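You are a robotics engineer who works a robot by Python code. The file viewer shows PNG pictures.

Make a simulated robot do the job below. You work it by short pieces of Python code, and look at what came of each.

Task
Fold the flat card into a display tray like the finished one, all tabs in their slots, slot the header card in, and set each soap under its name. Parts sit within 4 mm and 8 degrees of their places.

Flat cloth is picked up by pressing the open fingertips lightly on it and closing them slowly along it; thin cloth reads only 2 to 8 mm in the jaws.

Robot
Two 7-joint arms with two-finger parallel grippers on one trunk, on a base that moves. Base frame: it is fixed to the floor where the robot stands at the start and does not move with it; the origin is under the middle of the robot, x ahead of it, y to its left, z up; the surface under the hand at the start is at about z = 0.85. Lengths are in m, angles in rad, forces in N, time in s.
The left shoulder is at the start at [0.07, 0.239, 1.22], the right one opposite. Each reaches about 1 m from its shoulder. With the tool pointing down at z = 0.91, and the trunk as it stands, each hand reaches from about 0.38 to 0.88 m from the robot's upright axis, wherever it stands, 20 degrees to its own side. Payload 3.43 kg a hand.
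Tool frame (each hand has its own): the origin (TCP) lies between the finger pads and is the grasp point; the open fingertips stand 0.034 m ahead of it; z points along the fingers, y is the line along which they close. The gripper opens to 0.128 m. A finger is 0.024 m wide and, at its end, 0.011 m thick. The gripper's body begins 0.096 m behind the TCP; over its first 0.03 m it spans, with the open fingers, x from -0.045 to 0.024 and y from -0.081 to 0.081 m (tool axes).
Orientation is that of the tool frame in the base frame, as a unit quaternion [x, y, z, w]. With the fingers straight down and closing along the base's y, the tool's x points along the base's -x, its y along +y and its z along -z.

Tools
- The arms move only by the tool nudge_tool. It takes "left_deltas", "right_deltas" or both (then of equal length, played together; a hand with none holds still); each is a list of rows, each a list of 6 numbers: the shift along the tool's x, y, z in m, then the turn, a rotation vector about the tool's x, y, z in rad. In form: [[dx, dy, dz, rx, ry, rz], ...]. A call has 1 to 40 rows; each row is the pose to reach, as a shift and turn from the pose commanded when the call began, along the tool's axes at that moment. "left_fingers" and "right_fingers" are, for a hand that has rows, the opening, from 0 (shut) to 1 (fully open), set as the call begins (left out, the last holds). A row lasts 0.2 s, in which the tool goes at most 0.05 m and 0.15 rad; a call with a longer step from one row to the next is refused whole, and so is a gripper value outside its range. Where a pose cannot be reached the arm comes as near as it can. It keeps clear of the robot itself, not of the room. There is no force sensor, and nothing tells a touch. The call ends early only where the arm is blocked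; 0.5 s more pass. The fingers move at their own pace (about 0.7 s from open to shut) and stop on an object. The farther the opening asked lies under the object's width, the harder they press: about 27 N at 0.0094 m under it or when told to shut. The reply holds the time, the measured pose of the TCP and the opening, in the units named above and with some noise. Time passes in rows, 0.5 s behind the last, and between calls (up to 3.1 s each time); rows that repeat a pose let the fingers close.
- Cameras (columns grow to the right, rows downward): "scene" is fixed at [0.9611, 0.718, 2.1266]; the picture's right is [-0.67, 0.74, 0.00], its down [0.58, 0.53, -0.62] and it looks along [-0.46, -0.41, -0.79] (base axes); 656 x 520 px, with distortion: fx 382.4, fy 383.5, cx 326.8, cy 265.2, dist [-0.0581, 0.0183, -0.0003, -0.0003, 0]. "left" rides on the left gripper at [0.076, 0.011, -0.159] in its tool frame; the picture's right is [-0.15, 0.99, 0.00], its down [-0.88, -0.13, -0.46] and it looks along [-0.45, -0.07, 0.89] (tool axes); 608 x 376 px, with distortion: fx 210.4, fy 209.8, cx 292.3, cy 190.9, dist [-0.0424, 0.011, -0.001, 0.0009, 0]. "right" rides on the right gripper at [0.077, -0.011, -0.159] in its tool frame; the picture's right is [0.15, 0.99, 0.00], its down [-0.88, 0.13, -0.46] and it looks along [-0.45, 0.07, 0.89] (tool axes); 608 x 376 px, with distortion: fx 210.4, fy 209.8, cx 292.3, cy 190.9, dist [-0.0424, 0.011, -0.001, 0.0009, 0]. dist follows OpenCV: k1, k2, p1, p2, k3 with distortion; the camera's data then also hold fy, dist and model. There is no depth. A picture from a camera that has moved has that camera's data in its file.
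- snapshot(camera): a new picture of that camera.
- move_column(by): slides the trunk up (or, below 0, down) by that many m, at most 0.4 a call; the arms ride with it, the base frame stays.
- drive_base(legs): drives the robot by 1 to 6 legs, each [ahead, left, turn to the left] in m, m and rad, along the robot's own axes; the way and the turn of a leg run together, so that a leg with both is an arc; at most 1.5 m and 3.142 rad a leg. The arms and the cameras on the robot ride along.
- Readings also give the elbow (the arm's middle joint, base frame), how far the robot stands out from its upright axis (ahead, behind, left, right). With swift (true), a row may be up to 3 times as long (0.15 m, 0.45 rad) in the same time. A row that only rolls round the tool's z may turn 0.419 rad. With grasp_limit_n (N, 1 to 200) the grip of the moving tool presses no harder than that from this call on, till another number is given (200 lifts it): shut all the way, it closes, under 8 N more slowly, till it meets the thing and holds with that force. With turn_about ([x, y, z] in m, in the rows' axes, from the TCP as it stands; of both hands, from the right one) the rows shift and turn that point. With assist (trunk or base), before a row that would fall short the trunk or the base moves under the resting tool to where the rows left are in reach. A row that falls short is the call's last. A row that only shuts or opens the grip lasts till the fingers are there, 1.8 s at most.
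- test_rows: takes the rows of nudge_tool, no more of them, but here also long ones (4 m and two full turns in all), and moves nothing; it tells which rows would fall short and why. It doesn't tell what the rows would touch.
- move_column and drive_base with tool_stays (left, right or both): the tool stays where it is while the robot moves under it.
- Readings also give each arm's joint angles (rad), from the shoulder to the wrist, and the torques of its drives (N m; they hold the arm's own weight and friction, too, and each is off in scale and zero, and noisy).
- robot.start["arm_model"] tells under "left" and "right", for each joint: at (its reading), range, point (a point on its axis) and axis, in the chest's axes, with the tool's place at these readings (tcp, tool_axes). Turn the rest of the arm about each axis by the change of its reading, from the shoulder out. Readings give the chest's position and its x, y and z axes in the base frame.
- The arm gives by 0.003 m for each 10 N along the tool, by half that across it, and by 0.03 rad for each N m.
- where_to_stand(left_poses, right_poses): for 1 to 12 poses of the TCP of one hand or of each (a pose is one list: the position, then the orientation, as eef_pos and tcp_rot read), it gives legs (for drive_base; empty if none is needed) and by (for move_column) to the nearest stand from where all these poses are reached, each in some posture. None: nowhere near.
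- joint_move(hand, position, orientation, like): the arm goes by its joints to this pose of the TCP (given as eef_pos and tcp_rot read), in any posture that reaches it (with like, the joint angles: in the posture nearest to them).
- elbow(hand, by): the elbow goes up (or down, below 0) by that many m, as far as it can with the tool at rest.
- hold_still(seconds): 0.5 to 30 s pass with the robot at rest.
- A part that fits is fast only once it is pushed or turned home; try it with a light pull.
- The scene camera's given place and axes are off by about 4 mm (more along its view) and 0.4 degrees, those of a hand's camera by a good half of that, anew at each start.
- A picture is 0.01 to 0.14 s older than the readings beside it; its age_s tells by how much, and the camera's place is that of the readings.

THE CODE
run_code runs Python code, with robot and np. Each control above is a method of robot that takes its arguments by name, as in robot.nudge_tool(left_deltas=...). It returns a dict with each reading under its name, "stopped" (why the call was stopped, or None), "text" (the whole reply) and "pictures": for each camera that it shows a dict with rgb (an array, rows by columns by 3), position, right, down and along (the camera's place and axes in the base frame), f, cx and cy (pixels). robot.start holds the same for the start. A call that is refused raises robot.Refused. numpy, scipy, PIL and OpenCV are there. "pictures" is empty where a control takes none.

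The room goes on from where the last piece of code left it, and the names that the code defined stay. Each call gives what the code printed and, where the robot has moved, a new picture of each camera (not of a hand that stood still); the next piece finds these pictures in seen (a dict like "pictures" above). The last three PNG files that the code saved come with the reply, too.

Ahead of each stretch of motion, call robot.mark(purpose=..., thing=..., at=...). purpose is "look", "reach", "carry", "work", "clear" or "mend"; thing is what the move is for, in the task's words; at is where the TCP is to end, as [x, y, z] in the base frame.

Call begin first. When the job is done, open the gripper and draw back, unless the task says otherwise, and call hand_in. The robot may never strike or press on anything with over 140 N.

Request:
begin()

```text
The code runs in /workdir/runs/start0.
clock: 0.0
left_eef_pos: [0.606, 0.2553, 1.094]
left_tcp_rot: [0.0, 1.0, 0.0, -0.001]
left_width: 0.1281
left_joint angles: [1.567, 0.752, -1.253, 1.759, -1.515, 1.878, -2.128]
left_joint torques: [27.63, -0.43, 10.94, 0.83, 0.28, -0.18, 0.02]
left_elbow: [0.405, 0.5079, 1.2256]
right_eef_pos: [0.4936, -0.1707, 1.1128]
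right_tcp_rot: [0.0, 1.0, 0.001, -0.001]
right_width: 0.1281
right_joint angles: [1.583, 0.668, -1.185, 2.101, -1.36, 1.902, -1.674]
right_joint torques: [22.74, -0.56, 8.98, -1.38, -0.07, 0.29, -0.07]
right_elbow: [0.4224, -0.483, 1.2332]
trunk travel left (down, up): [-0.7, 0.24]
robot x, y, heading: [-0.0011, 0.0025, -0.0]
stands out: [0.66, 0.299, 0.591, 0.561]
chest position: [0.0049, 0.0004, 1.219]
chest axes: [[1.0, 0.0, -0.0043], [0.0, 1.0, -0.0002], [0.0043, 0.0002, 1.0]]
at 0 s; pictures: scene, right, left
```

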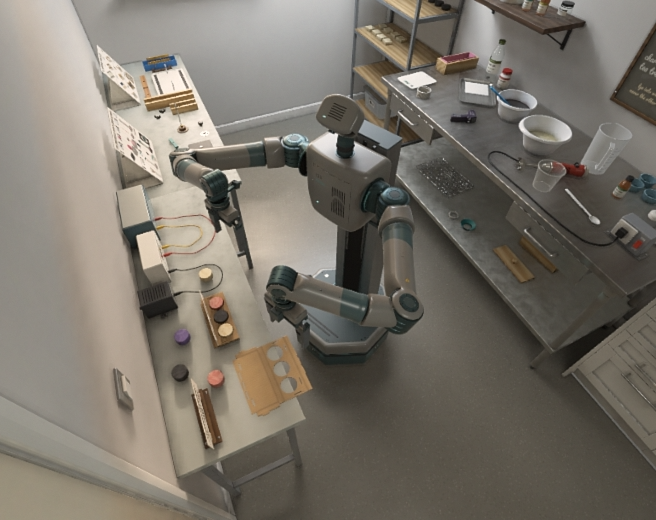

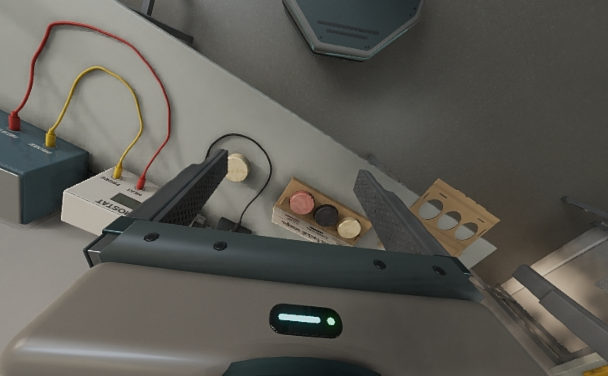

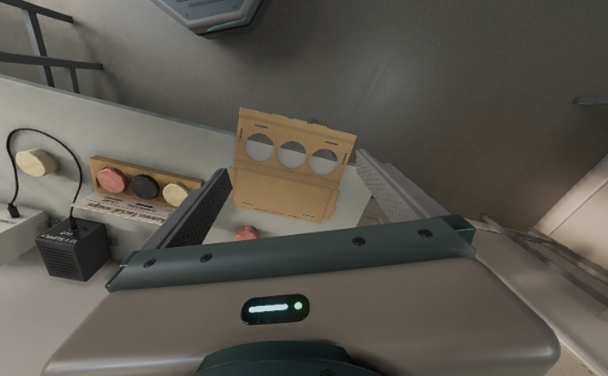

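```python
from PIL import Image
import cv2, json
S=robot.start
print(S.keys())
for k,p in S['pictures'].items():
    print(k,{a:(b if a!='rgb' else b.shape) for a,b in p.items()})
def crop(p,box,s,name):
    im=Image.fromarray(p['rgb'] if isinstance(p,dict) else p).crop(box)
    im=im.resize((int(im.width*s),int(im.height*s)),Image.BICUBIC); im.save(name)
crop(S['pictures']['scene'],(140,250,330,470),5,'a.png')
crop(S['pictures']['left'],(200,90,400,250),6,'b.png')
crop(S['pictures']['left'],(60,130,230,250),7,'c.png')
print(json.dumps(S['arm_model'],default=str))
```

```text
dict_keys(['stopped', 'text', 'clock', 'left_eef_pos', 'left_tcp_rot', 'left_width', 'left_joint angles', 'left_joint torques', 'left_elbow', 'right_eef_pos', 'right_tcp_rot', 'right_width', 'right_joint angles', 'right_joint torques', 'right_elbow', 'trunk travel left (down, up)', 'robot x, y, heading', 'stands out', 'chest position', 'chest axes', 'pictures', 'arm_model'])
scene {'position': array([0.9611, 0.718 , 2.1266]), 'right': array([-0.6717,  0.7408,  0.    ]), 'down': array([ 0.5839,  0.5294, -0.6155]), 'along': array([-0.456 , -0.4134, -0.7881]), 'f': 382.4, 'cx': 326.8, 'cy': 265.2, 'fy': 383.5, 'dist': array([-0.0581,  0.0183, -0.0003, -0.0003,  0.    ]), 'model': 'radial', 'age_s': 0.114, 'rgb': (520, 656, 3)}
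right {'position': array([ 0.4164, -0.181 ,  1.2724]), 'right': array([-1.460e-01,  9.893e-01, -1.000e-04]), 'down': array([0.8804, 0.13  , 0.4559]), 'along': array([ 0.4511,  0.0665, -0.89  ]), 'f': 210.4, 'cx': 292.3, 'cy': 190.9, 'fy': 209.8, 'dist': array([-0.0424,  0.011 , -0.001 ,  0.0009,  0.    ]), 'model': 'radial', 'age_s': 0.025, 'rgb': (376, 608, 3)}
left {'position': array([0.5297, 0.2669, 1.2528]), 'right': array([ 1.466e-01,  9.892e-01, -5.000e-04]), 'down': array([ 0.8812, -0.1303,  0.4544]), 'along': array([ 0.4494, -0.067 , -0.8908]), 'f': 210.4, 'cx': 292.3, 'cy': 190.9, 'fy': 209.8, 'dist': array([-0.0424,  0.011 , -0.001 ,  0.0009,  0.    ]), 'model': 'radial', 'age_s': 0.017, 'rgb': (376, 608, 3)}
{"left": {"at": [1.56713, 0.75206, -1.25384, 1.75877, -1.51547, 1.87832, -2.12686], "range": [[-1.15192, 2.96706], [-0.40143, 2.56563], [-2.56563, 2.56563], [0.03491, 2.51327], [-2.86234, 2.86234], [-2.00713, 2.00713], [-3.00197, 3.00197]], "point": [[0.0648, 0.163, 0.0007], [0.0648, 0.2391, 0.0007], [0.1586, 0.3269, 0.0008], [0.3988, 0.5092, 0.0111], [0.4801, 0.4397, 0.046], [0.5948, 0.2544, 0.1161], [0.5952, 0.2544, 0.0611]], "axis": [[0.0, -1.0, -0.0002], [-0.0006, -0.0002, 1.0], [-0.7302, -0.6832, -0.0006], [0.2135, -0.2273, -0.9501], [-0.501, 0.8094, -0.3062], [0.8492, 0.528, 0.0063], [-0.0073, -0.0002, 1.0]], "slides": [false, false, false, false, false, false, false], "tcp": [0.5965, 0.2544, -0.1199], "tool_axes": [[-1.0, -0.0003, -0.0073], [-0.0003, 1.0, 0.0001], [0.0073, 0.0002, -1.0]]}, "right": {"at": [1.58214, 0.66916, -1.1856, 2.1012, -1.35996, 1.90189, -1.6729], "range": [[-1.15192, 2.96706], [-0.40143, 2.56563], [-2.56563, 2.56563], [0.03491, 2.51327], [-2.86234, 2.86234], [-2.00713, 2.00713], [-3.00197, 3.00197]], "point": [[0.0648, -0.1636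, 0.0006], [0.0648, -0.2397, 0.0006], [0.1656, -0.3195, 0.0021], [0.4193, -0.4818, 0.0183], [0.4609, -0.3859, 0.0601], [0.4824, -0.1706, 0.1347], [0.4828, -0.1706, 0.0797]], "axis": [[0.0, -1.0, -0.0002], [0.0157, 0.0002, -0.9999], [0.7842, -0.6204, 0.0121], [-0.2476, -0.2949, 0.9229], [0.094, 0.9408, 0.3258], [-0.9948, 0.102, -0.0075], [0.0075, 0.0001, -1.0]], "slides": [false, false, false, false, false, false, false], "tcp": [0.4842, -0.1706, -0.1013], "tool_axes": [[-1.0, 0.0, -0.0075], [0.0, 1.0, 0.0001], [0.0075, 0.0001, -1.0]]}}
at 0 s; pictures: a.png, b.png, c.png
```

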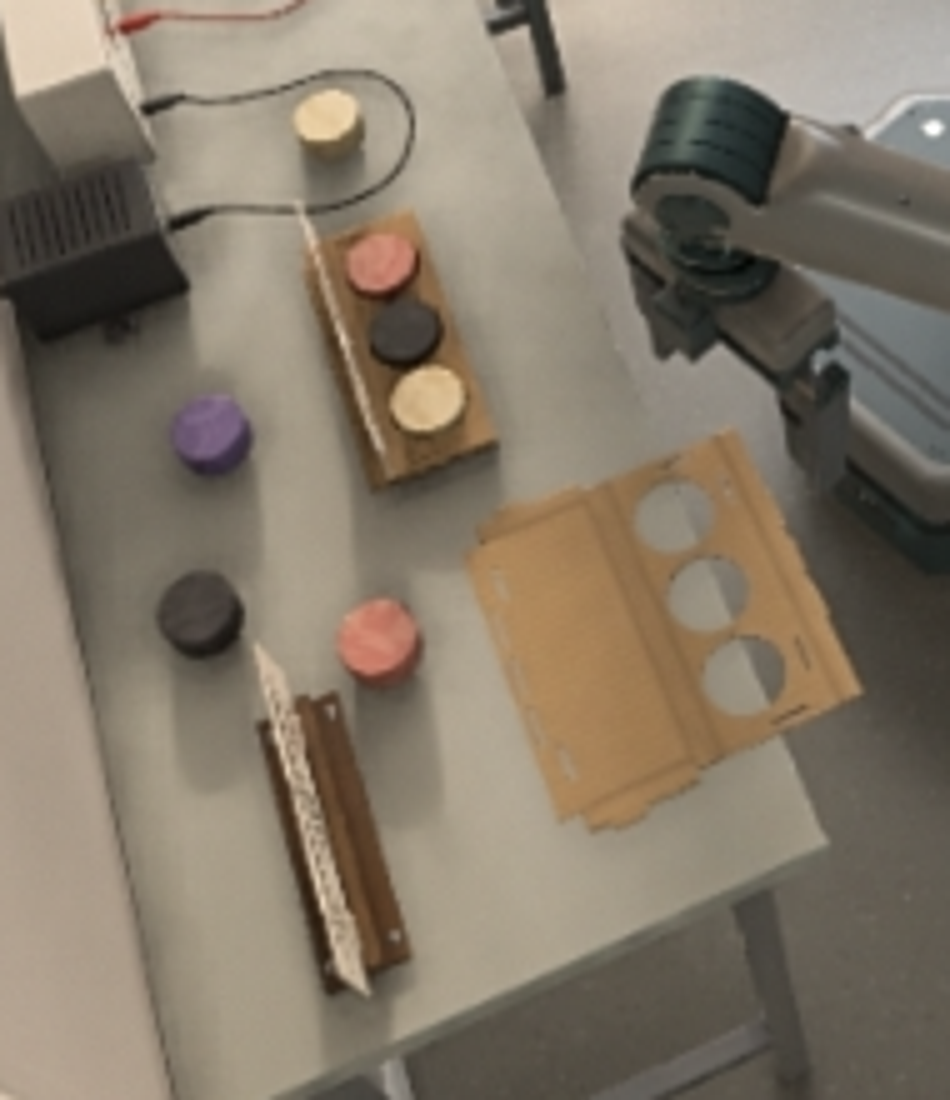

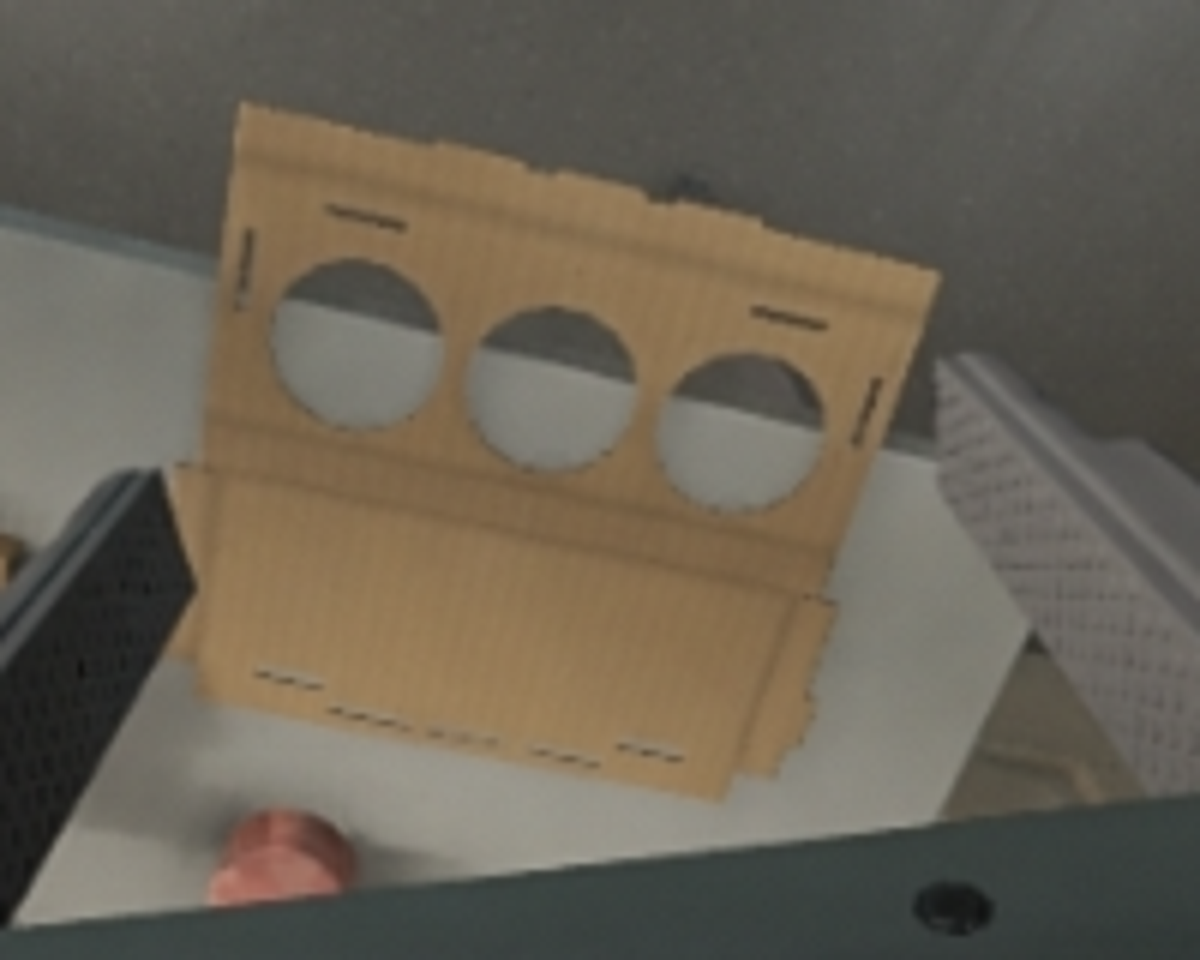

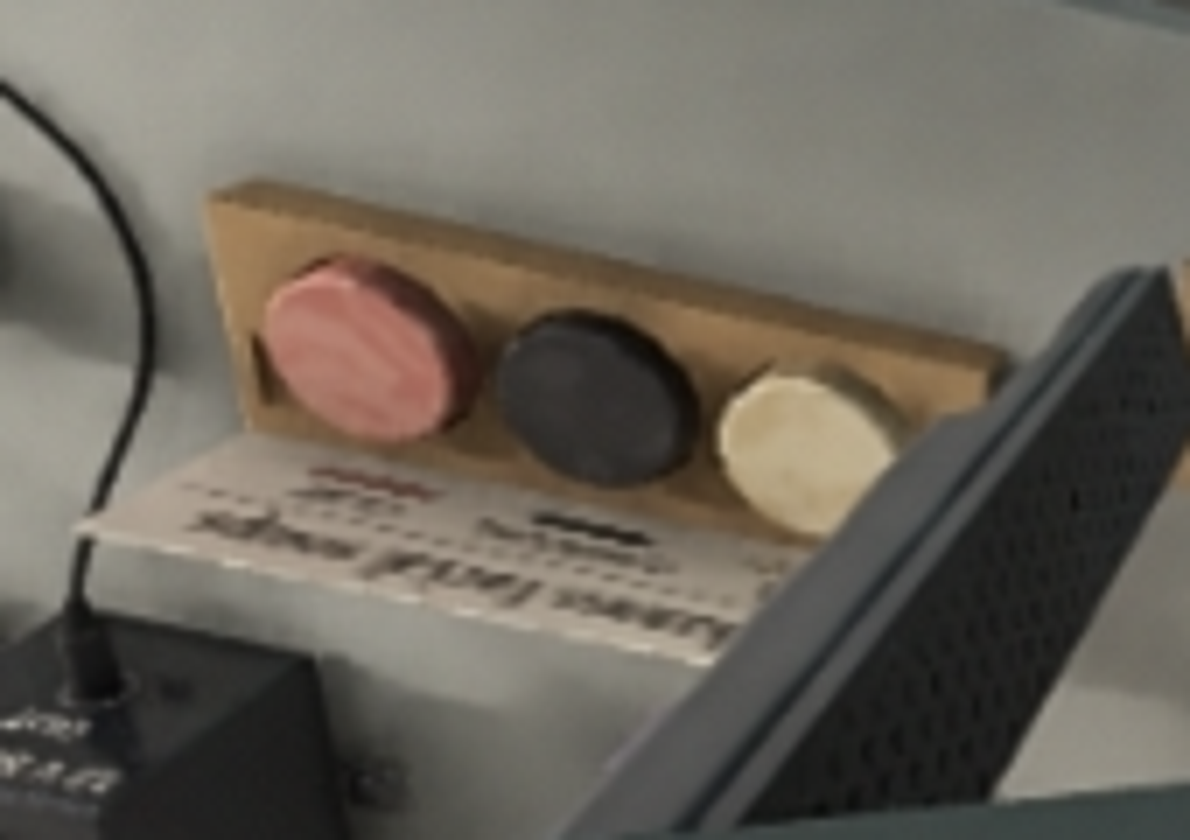

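```python
from scipy.spatial.transform import Rotation as Rot
from PIL import ImageDraw
def camR(p):
    return np.array([p['right'],p['down'],p['along']])
def K(p): return np.array([[p['f'],0,p['cx']],[0,p['fy'],p['cy']],[0,0,1.]])
def proj(p,X):
    X=np.atleast_2d(np.array(X,float))
    Xc=(X-p['position'])@camR(p).T
    x=Xc[:,0]/Xc[:,2]; y=Xc[:,1]/Xc[:,2]
    k1,k2,p1,p2,k3=p['dist']; r2=x*x+y*y
    f=1+k1*r2+k2*r2**2+k3*r2**3
    xd=x*f+2*p1*x*y+p2*(r2+2*x*x); yd=y*f+p1*(r2+2*y*y)+2*p2*x*y
    return np.c_[p['f']*xd+p['cx'],p['fy']*yd+p['cy']]
def ray(p,uv):
    uv=np.atleast_2d(np.array(uv,float))
    n=cv2.undistortPointsIter(uv.reshape(-1,1,2),K(p),np.array(p['dist'],float),None,None,(cv2.TERM_CRITERIA_COUNT|cv2.TERM_CRITERIA_EPS,50,1e-9)).reshape(-1,2)
    d=np.c_[n,np.ones(len(n))]@camR(p)
    return d/np.linalg.norm(d,axis=1)[:,None]
def onz(p,uv,z):
    d=ray(p,uv); t=(z-p['position'][2])/d[:,2]
    return p['position']+d*t[:,None]
def tri(obs):
    A=np.zeros((3,3));b=np.zeros(3)
    ds=[]
    for p,uv in obs:
        d=ray(p,uv)[0]; M=np.eye(3)-np.outer(d,d); A+=M; b+=M@p['position']; ds.append((M,p['position']))
    X=np.linalg.solve(A,b)
    return X,[float(np.linalg.norm(M@(X-o))) for M,o in ds]
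def ortho(p,o,eu,ev,ur,vr,res,name=None,grid=0.02):
    # image x along eu, image y (down) along ev
    us=np.arange(ur[0],ur[1],res); vs=np.arange(vr[0],vr[1],res)
    U,V=np.meshgrid(us,vs)
    X=np.array(o)+U.reshape(-1,1)*np.array(eu)+V.reshape(-1,1)*np.array(ev)
    uv=proj(p,X).astype(np.float32)
    im=cv2.remap(p['rgb'],uv[:,0].reshape(U.shape),uv[:,1].reshape(U.shape),cv2.INTER_CUBIC)
    im=Image.fromarray(im)
    if grid:
        d=ImageDraw.Draw(im,'RGBA')
        for g in np.arange(np.ceil(ur[0]/grid)*grid,ur[1],grid):
            x=(g-ur[0])/res; d.line([(x,0),(x,im.height)],fill=(0,255,255,50)); d.text((x+2,2),'%d'%round(g*1000),fill=(255,255,0,255))
        for g in np.arange(np.ceil(vr[0]/grid)*grid,vr[1],grid):
            y=(g-vr[0])/res; d.line([(0,y),(im.width,y)],fill=(0,255,255,50)); d.text((2,y+2),'%d'%round(g*1000),fill=(255,255,0,255))
    if name: im.save(name)
    return im
P0=S['pictures']
# triangulate card corners
sc=lambda x,y:(140+x/5-0.5,250+y/5-0.5)
lb=lambda x,y:(200+x/6-0.5,90+y/6-0.5)
for n,a,b in [('c1',sc(735,428),lb(242,101)),('c2',sc(862,692),lb(940,272)),('c3',sc(560,823),lb(724,800)),('c4',sc(467,560),lb(200,692)),('h1',sc(674,515),lb(357,345)),('h2',sc(708,594),lb(552,389)),('h3',sc(744,675),lb(741,433))]:
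    print(n,tri([(P0['scene'],a),(P0['left'],b)]))
ortho(P0['scene'],[0,0,0.85],[0,-1,0],[-1,0,0],(-0.6,0.4),(-1.05,-0.35),0.0008,'a.png',0.05)
ortho(P0['left'],[0,0,0.85],[0,-1,0],[-1,0,0],(-0.6,0.4),(-1.05,-0.35),0.0008,'b.png',0.05)
ortho(P0['right'],[0,0,0.85],[0,-1,0],[-1,0,0],(-0.6,0.4),(-1.05,-0.35),0.0008,'c.png',0.05)
```

```text
c1 (array([0.55525098, 0.15445867, 0.82364944]), [0.008151350140275087, 0.008151350140275172])
c2 (array([0.64019601, 0.37004991, 0.84337549]), [0.008735191363317803, 0.008735191363317766])
c3 (array([0.84117145, 0.28274588, 0.83510532]), [0.007823743162671542, 0.007823743162671478])
c4 (array([0.76442553, 0.08383052, 0.82278034]), [0.004517772157284094, 0.004517772157284118])
h1 (array([0.63717512, 0.17485348, 0.82898406]), [0.008061155725008746, 0.008061155725008788])
h2 (array([0.66227016, 0.23887337, 0.83319507]), [0.008562699866306797, 0.008562699866306658])
h3 (array([0.68656234, 0.30153839, 0.83821748]), [0.008869846755326526, 0.008869846755326379])
at 0 s; pictures: a.png, b.png, c.png
```

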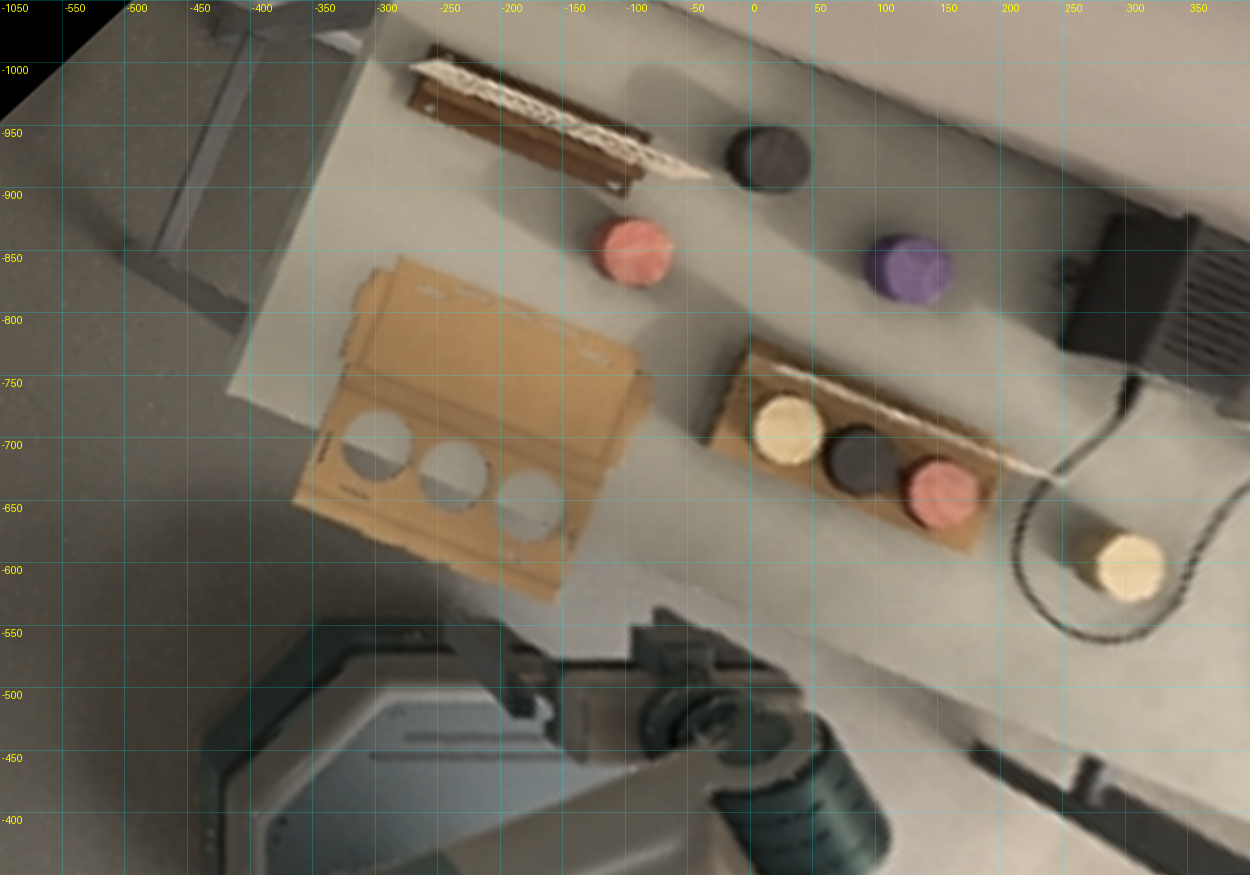

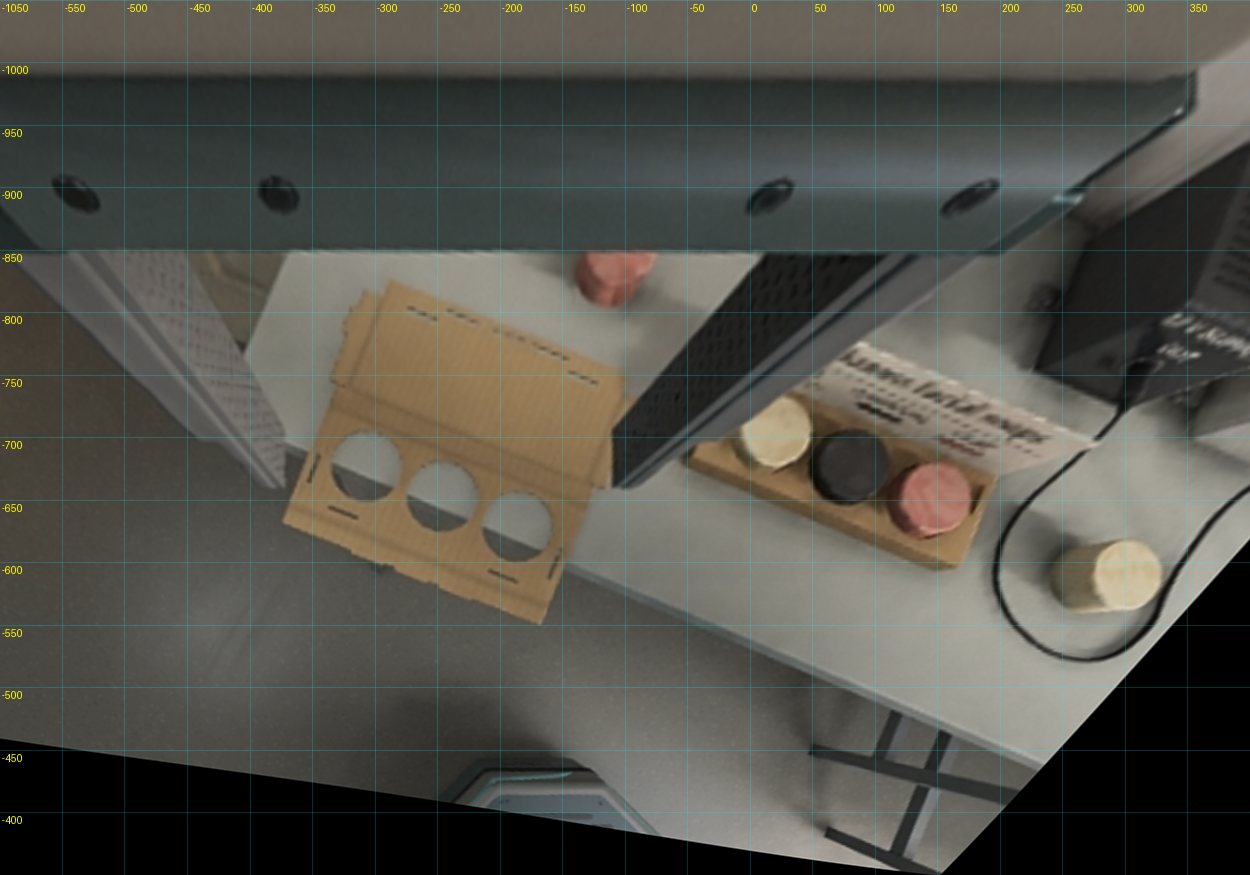

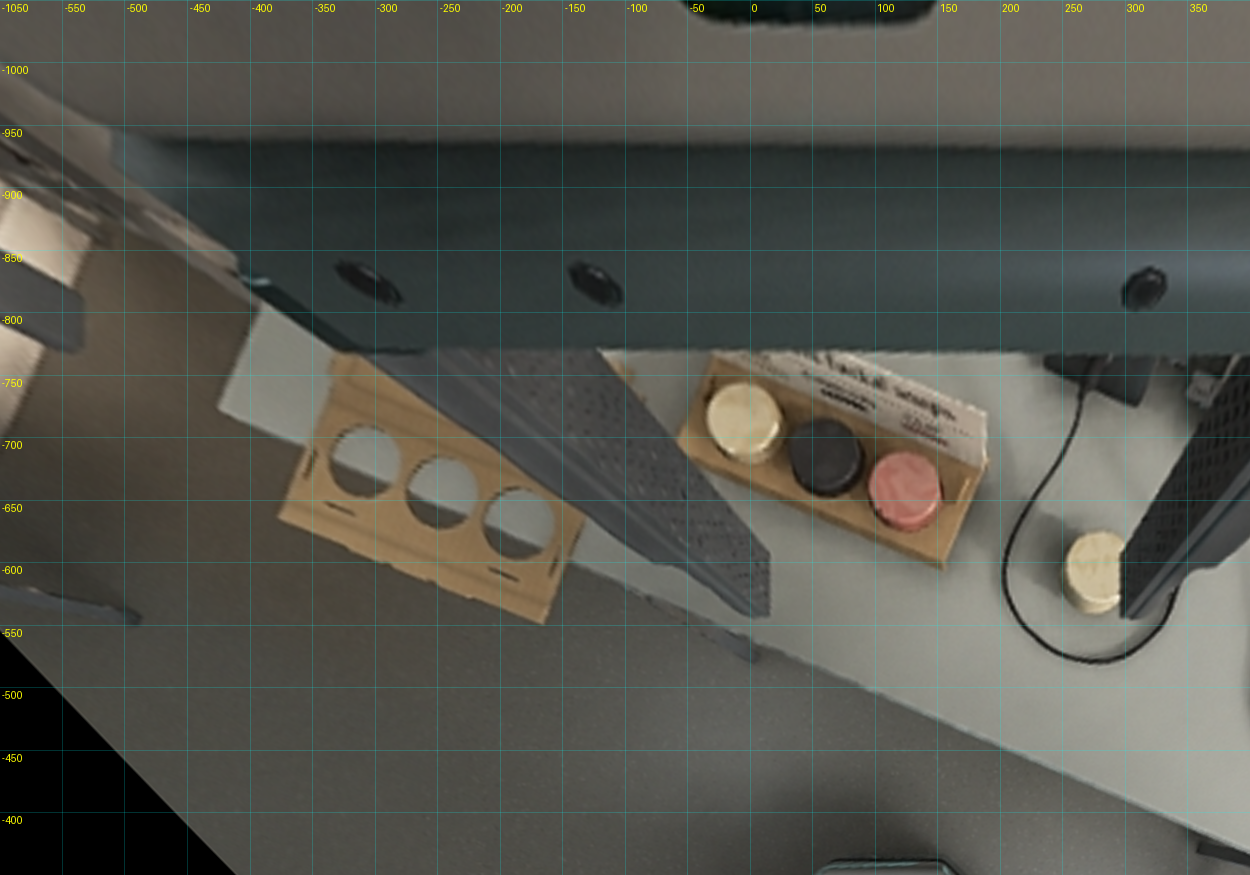

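```python
def snap(cam,n=6):
    ps=[]
    for i in range(n):
        r=robot.snapshot(camera=cam); ps.append(r['pictures'][cam])
    p=dict(ps[-1])
    p['rgb']=np.clip(np.mean([q['rgb'].astype(float) for q in ps],0)+0.5,0,255).astype(np.uint8)
    for k in ['position','right','down','along']:
        p[k]=np.mean([q[k] for q in ps],0)
    U,_,Vt=np.linalg.svd(camR(p)); M=U@Vt
    p['right'],p['down'],p['along']=M
    global last
    last=r
    return p
A={c:snap(c) for c in ['scene','left','right']}
print(last['text'])
th=np.radians(-22)
ev=np.array([np.cos(th),np.sin(th),0]); eu=np.array([-np.sin(th),np.cos(th),0]); ez=np.array([0,0,1.])
O=np.array([0.716,0.22,0.85])
ortho(A['left'],O,-eu,-ev,(-0.15,0.15),(-0.11,0.15),0.00025,'a.png',0.02)
ortho(A['scene'],O,-eu,-ev,(-0.15,0.15),(-0.13,0.13),0.00025,'b.png',0.02)
crop(A['right'],(255,165,385,255),9,'c.png')
```

```text
taken
at 0 s; pictures: a.png, b.png, c.png
```

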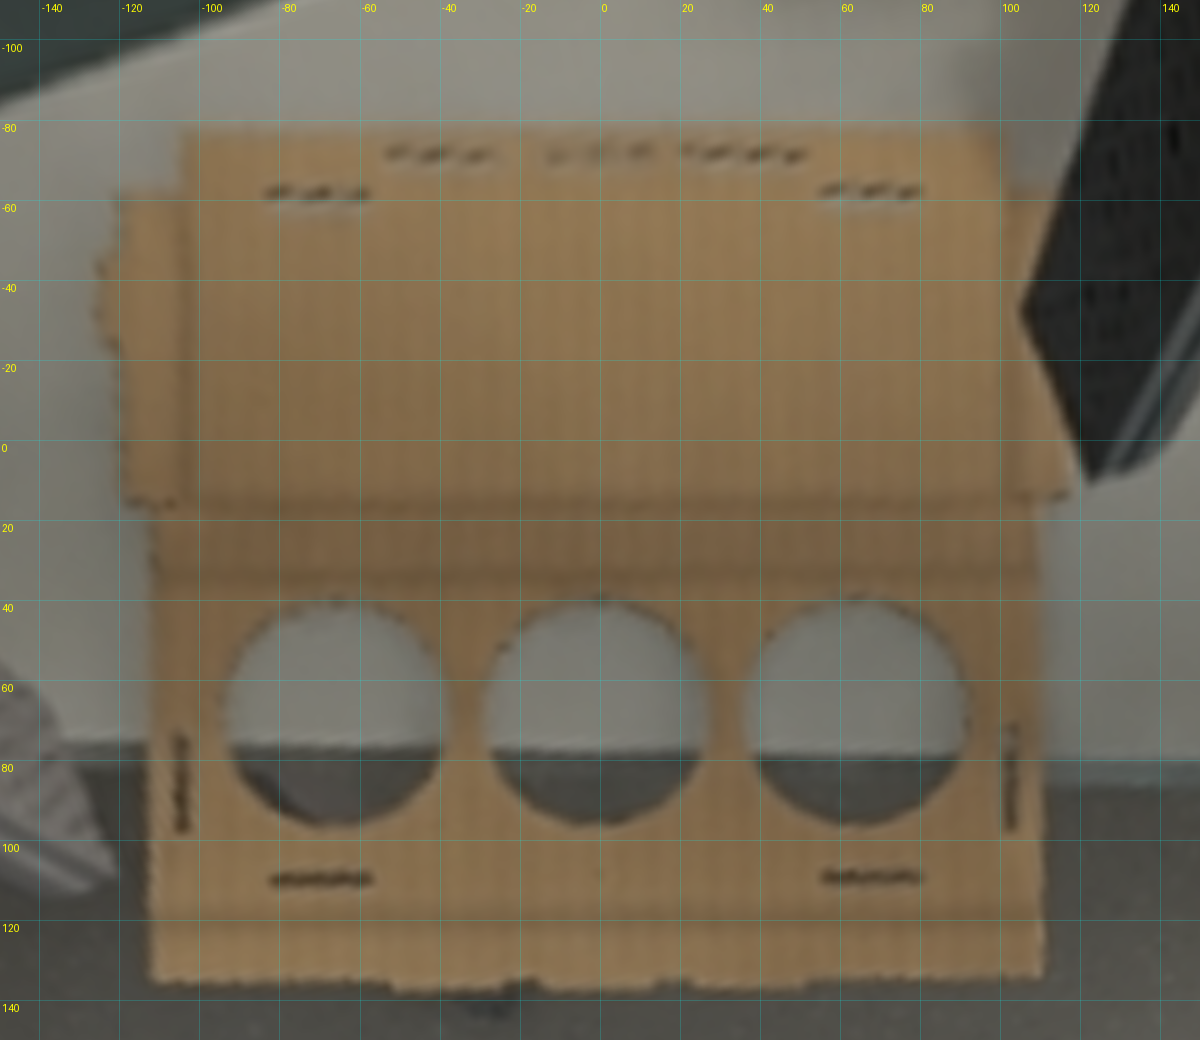

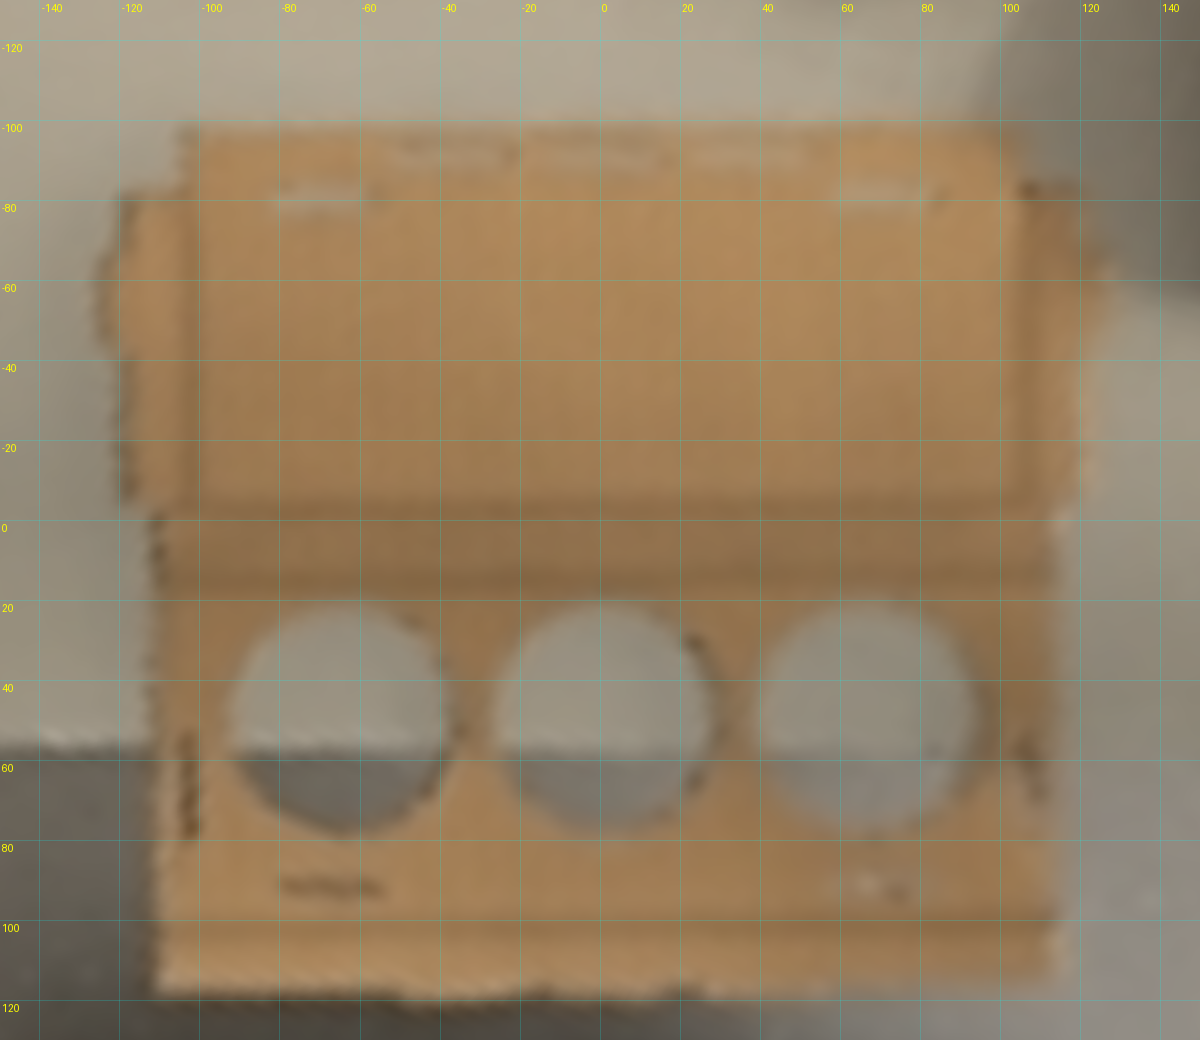

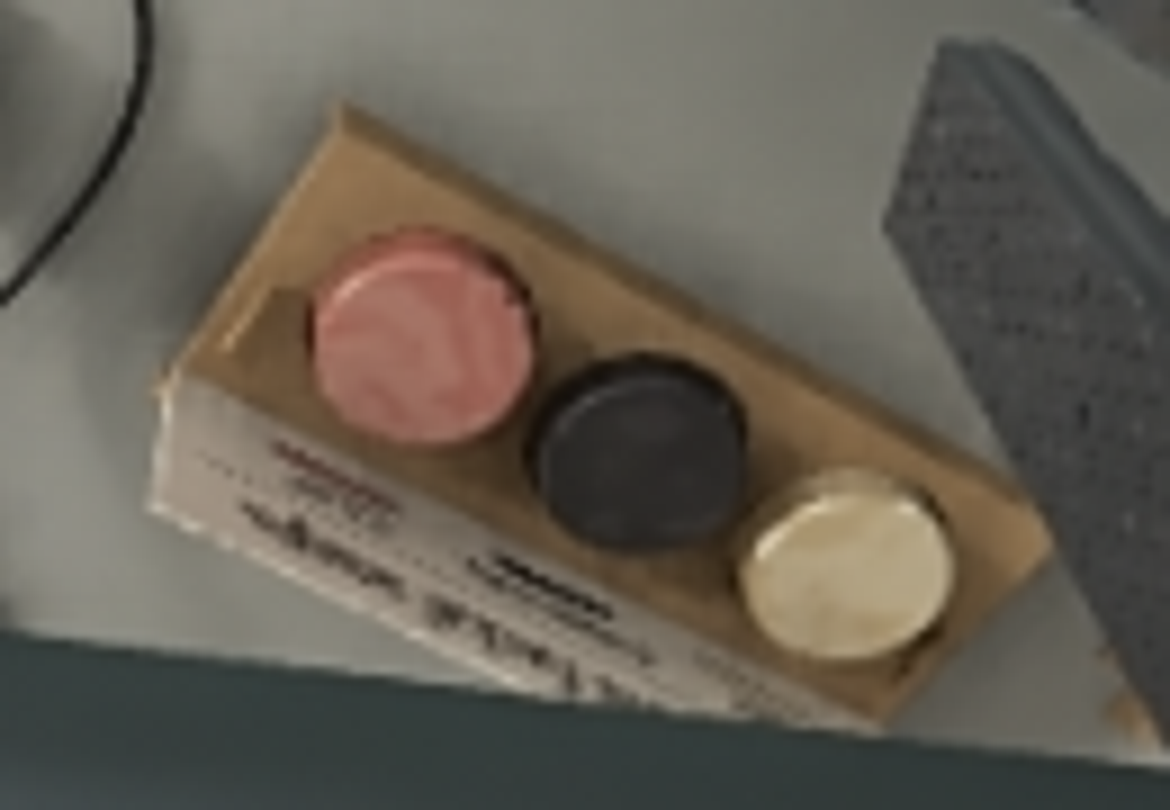

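```python
print(last.keys())
AM=S['arm_model']
def fk_chest(side,q):
    m=AM[side]; R=np.eye(3); t=np.zeros(3); pts=[]; axs=[]
    for i in range(7):
        a=np.array(m['axis'][i]); a=a/np.linalg.norm(a); p=np.array(m['point'][i])
        pts.append(R@p+t); axs.append(R@a)
        Ri=Rot.from_rotvec(a*(q[i]-m['at'][i])).as_matrix()
        t=R@(p-Ri@p)+t; R=R@Ri
    return R@np.array(m['tcp'])+t, R@np.array(m['tool_axes']).T, np.array(pts), np.array(axs)
def fk(side,q,ch):
    p,R,pts,axs=fk_chest(side,q); c,C=ch
    return c+C@p, C@R, c+pts@C.T, axs@C.T
def chest(r): return np.array(r['chest position']), np.array(r['chest axes']).T
def ik(side,p,R,q0,ch,it=100,qref=None):
    q=np.array(q0,float); rg=np.array(AM[side]['range']); lo=rg[:,0]+0.03; hi=rg[:,1]-0.03
    for k in range(it):
        pp,RR,pts,axs=fk(side,q,ch)
        e=np.r_[p-pp,0.3*Rot.from_matrix(R@RR.T).as_rotvec()]
        J=np.r_[np.cross(axs,pp-pts).T,0.3*axs.T]
        Ji=J.T@np.linalg.inv(J@J.T+1e-4*np.eye(6))
        mid=(lo+hi)/2; g=-((q-mid)/((hi-lo)/2))**5*0.05
        dq=Ji@e+(np.eye(7)-Ji@J)@g
        n=np.abs(dq).max()
        if n>0.2: dq*=0.2/n
        q=np.clip(q+dq,lo,hi)
        if np.linalg.norm(e)<1e-5 and k>5: break
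    return q,np.linalg.norm(e)
for s in ['left','right']:
    p,R,pts,axs=fk(s,S[s+'_joint angles'],chest(S)); print(s,p,S[s+'_eef_pos'],pts[3],S[s+'_elbow'])
# calibrate scene cam roughly by shift, then wide top view in table frame
sc2=dict(A['scene']); sc2['position']=A['scene']['position']-0.0195*ev+0.002*eu
ortho(sc2,O,-eu,-ev,(-0.3,0.7),(-0.40,0.2),0.0008,'a.png',0.05)
ortho(sc2,O*[1,1,0],-eu,-ev,(-1.2,1.2),(-0.5,1.7),0.002,'b.png',0.1)
crop(A['scene'],(180,365,235,460),11,'c.png')
```

```text
dict_keys(['stopped', 'text', 'taken', 'pictures'])
left [0.60084097 0.25451333 1.09670864] [0.606, 0.2553, 1.094] [0.40375938 0.50958839 1.22826588] [0.405, 0.5079, 1.2256]
right [ 0.4887677 -0.1697174  1.1162114] [0.4936, -0.1707, 1.1128] [ 0.42454038 -0.48099047  1.23591983] [0.4224, -0.483, 1.2332]
at 0 s; pictures: a.png, b.png, c.png
```

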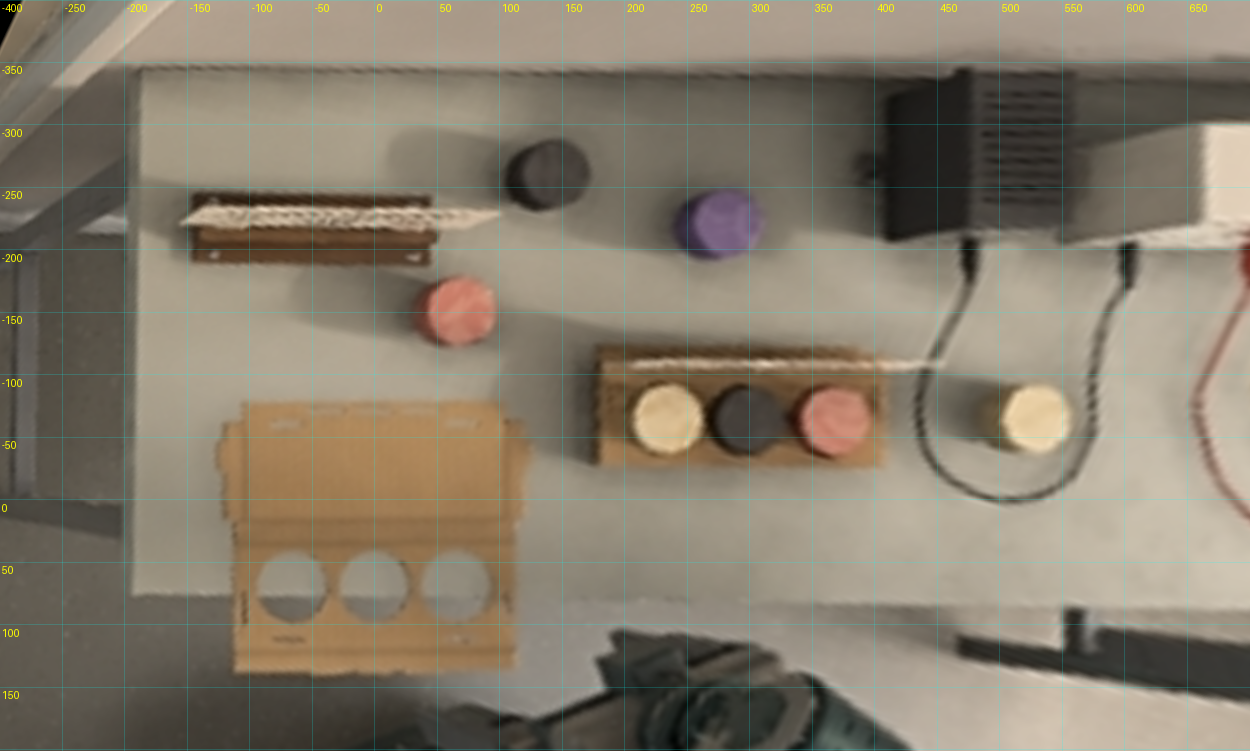

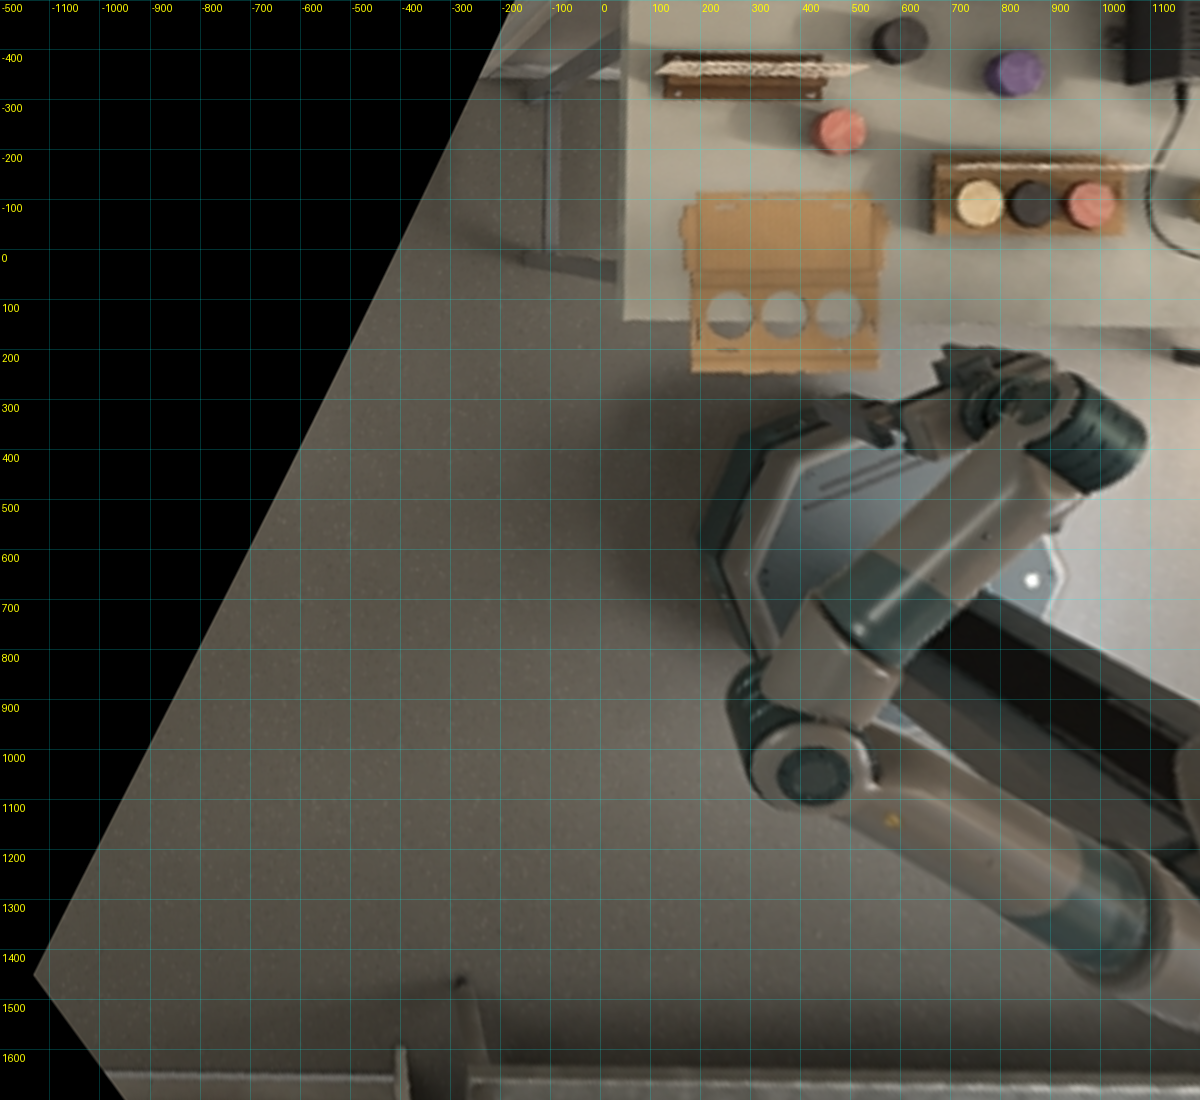

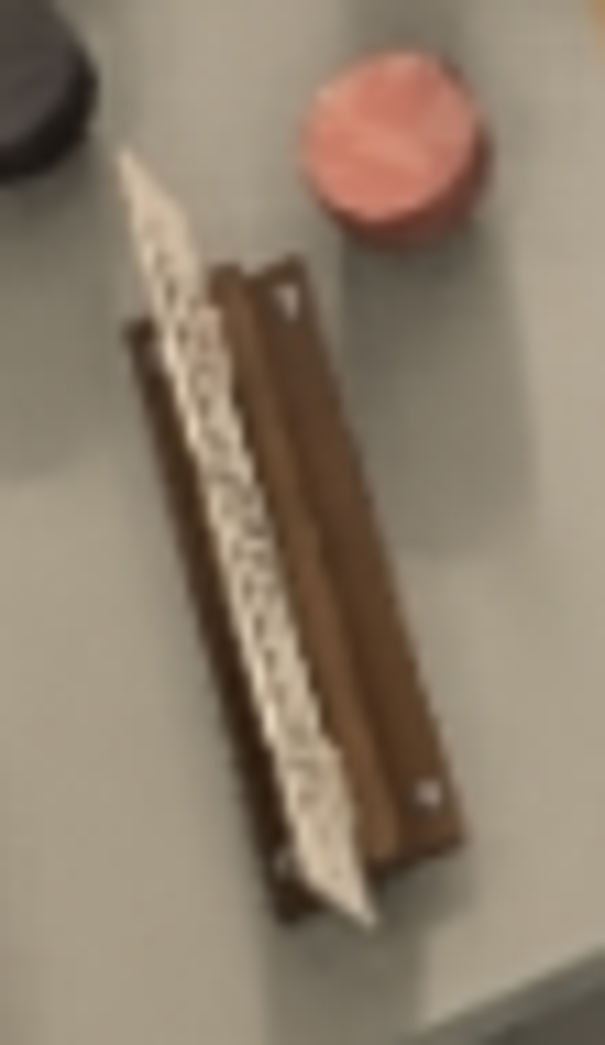

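```python
RT=np.array([ev,eu,ez]).T
def W(p): return O+RT@np.array(p,float)
def Tc(P): return (np.array(P,float)-O)@RT
def Rzx(z,x):
    z=np.array(z,float); z/=np.linalg.norm(z); x=np.array(x,float); x=x-z*(x@z); x/=np.linalg.norm(x)
    return np.array([x,np.cross(z,x),z]).T
def Rx(d): return Rot.from_euler('x',d,degrees=True).as_matrix()
def Ry(d): return Rot.from_euler('y',d,degrees=True).as_matrix()
def Rz(d): return Rot.from_euler('z',d,degrees=True).as_matrix()
DOWN=Rzx([0,0,-1],[-1,0,0])
def path_ik(side,poses,ch,q0):
    out=[];q=np.array(q0)
    for p,R in poses:
        q,e=ik(side,np.array(p,float),R,q,ch,40); out.append((q.copy(),e))
    return out
def interp(a,b,n):
    (p0,R0),(p1,R1)=a,b; rv=Rot.from_matrix(R1@R0.T).as_rotvec()
    return [(np.array(p0)+(np.array(p1)-np.array(p0))*t,Rot.from_rotvec(rv*t).as_matrix()@R0) for t in np.linspace(0,1,n+1)[1:]]
np.set_printoptions(precision=4,suppress=True,linewidth=160)
for d,uu in [(0.60,0.0),(0.58,0.08),(0.62,0.1)]:
    ch=(np.array([-d,uu,0.369]),np.eye(3))
    for x0 in ([1,0,0],[-1,0,0]):
        st=(np.array([-d+0.606,uu+0.255,0.244]),DOWN)
        R0=Rzx([0,-1,0],x0)
        ps=interp(st,([-0.14,0.14,0.0],R0),20)
        for a in range(0,271,15):
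            ps.append((np.array([-0.14+0.22*a/270,0.13,0.1*np.sin(np.radians(a/1.5))]),Ry(a)@R0))
        o=path_ik('left',ps,ch,S['left_joint angles'])
        print(d,uu,x0)
        for i in (19,26,32,38): print('   ',o[i][0].round(2),round(o[i][1],4),fk('left',o[i][0],ch)[2][3].round(2))
```

```text
0.6 0.0 [1, 0, 0]
    [ 0.82  0.97 -1.58  1.7   0.    0.84 -0.76] 0.0 [-0.34  0.58  0.19]
    [ 1.21  0.93 -1.85  1.69  0.22  0.85  0.84] 0.0 [-0.28  0.56  0.26]
    [ 1.32  0.79 -1.97  1.42  0.34  1.    2.41] 0.0 [-0.22  0.52  0.28]
    [ 1.4   0.38 -2.54  0.93  1.03  1.42  2.97] 0.2551 [-0.14  0.38  0.27]
0.6 0.0 [-1, 0, 0]
    [ 0.06  0.34 -0.01  1.7  -1.23  1.52 -2.96] 0.0 [-0.48  0.38 -0.03]
    [ 0.32  0.55 -0.31  1.69 -1.02  1.25 -1.31] 0.0 [-0.39  0.46  0.03]
    [ 0.61  0.65 -0.68  1.43 -0.75  1.15  0.05] 0.0 [-0.31  0.48  0.09]
    [ 0.85  0.49 -1.05  0.82 -0.47  1.33  1.23] 0.0 [-0.23  0.42  0.12]
0.58 0.08 [1, 0, 0]
    [ 0.79  0.87 -1.57  1.81 -0.    0.64 -0.78] 0.0 [-0.3   0.63  0.16]
    [ 1.23  0.83 -1.9   1.8   0.36  0.66  0.7 ] 0.0 [-0.22  0.61  0.26]
    [ 1.34  0.7  -2.02  1.55  0.47  0.83  2.29] 0.0 [-0.18  0.57  0.28]
    [ 1.43  0.31 -2.54  1.09  1.1   1.3   2.97] 0.2191 [-0.11  0.43  0.29]
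0.58 0.08 [-1, 0, 0]
    [ 0.03  0.3  -0.16  1.81 -1.31  1.35 -2.93] 0.0 [-0.47  0.44 -0.04]
    [ 0.3   0.46 -0.38  1.8  -1.17  1.13 -1.22] 0.0 [-0.37  0.5   0.01]
    [ 0.56  0.55 -0.67  1.55 -0.9   1.02  0.15] 0.0 [-0.29  0.52  0.07]
    [ 0.78  0.45 -1.    1.01 -0.56  1.14  1.31] 0.0 [-0.22  0.48  0.1 ]
0.62 0.1 [1, 0, 0]
    [ 0.82  0.79 -1.54  1.7  -0.03  0.66 -0.7 ] 0.0 [-0.32  0.62  0.15]
    [ 1.24  0.74 -1.87  1.67  0.35  0.69  0.76] 0.0 [-0.24  0.61  0.25]
    [ 1.34  0.6  -2.01  1.4   0.47  0.88  2.34] 0.0 [-0.2   0.56  0.28]
    [ 1.38  0.23 -2.54  0.87  1.11  1.33  2.97] 0.2506 [-0.15  0.42  0.26]
0.62 0.1 [-1, 0, 0]
    [ 0.13  0.28 -0.22  1.7  -1.32  1.32 -2.94] 0.0 [-0.47  0.45 -0.04]
    [ 0.4   0.41 -0.43  1.67 -1.17  1.14 -1.24] 0.0 [-0.37  0.5   0.01]
    [ 0.65  0.47 -0.71  1.4  -0.89  1.05  0.12] 0.0 [-0.3   0.51  0.07]
    [ 0.86  0.32 -1.01  0.76 -0.56  1.24  1.27] 0.0 [-0.23  0.45  0.11]
at 0 s; pictures: none, as the robot has not moved
```

```python
im=ortho(A['left'],O*[1,1,0],-eu,-ev,(-2.0,1.0),(-0.7,1.5),0.0025,'a.png',0.2)
```

```text
at 0 s; pictures: a.png
```

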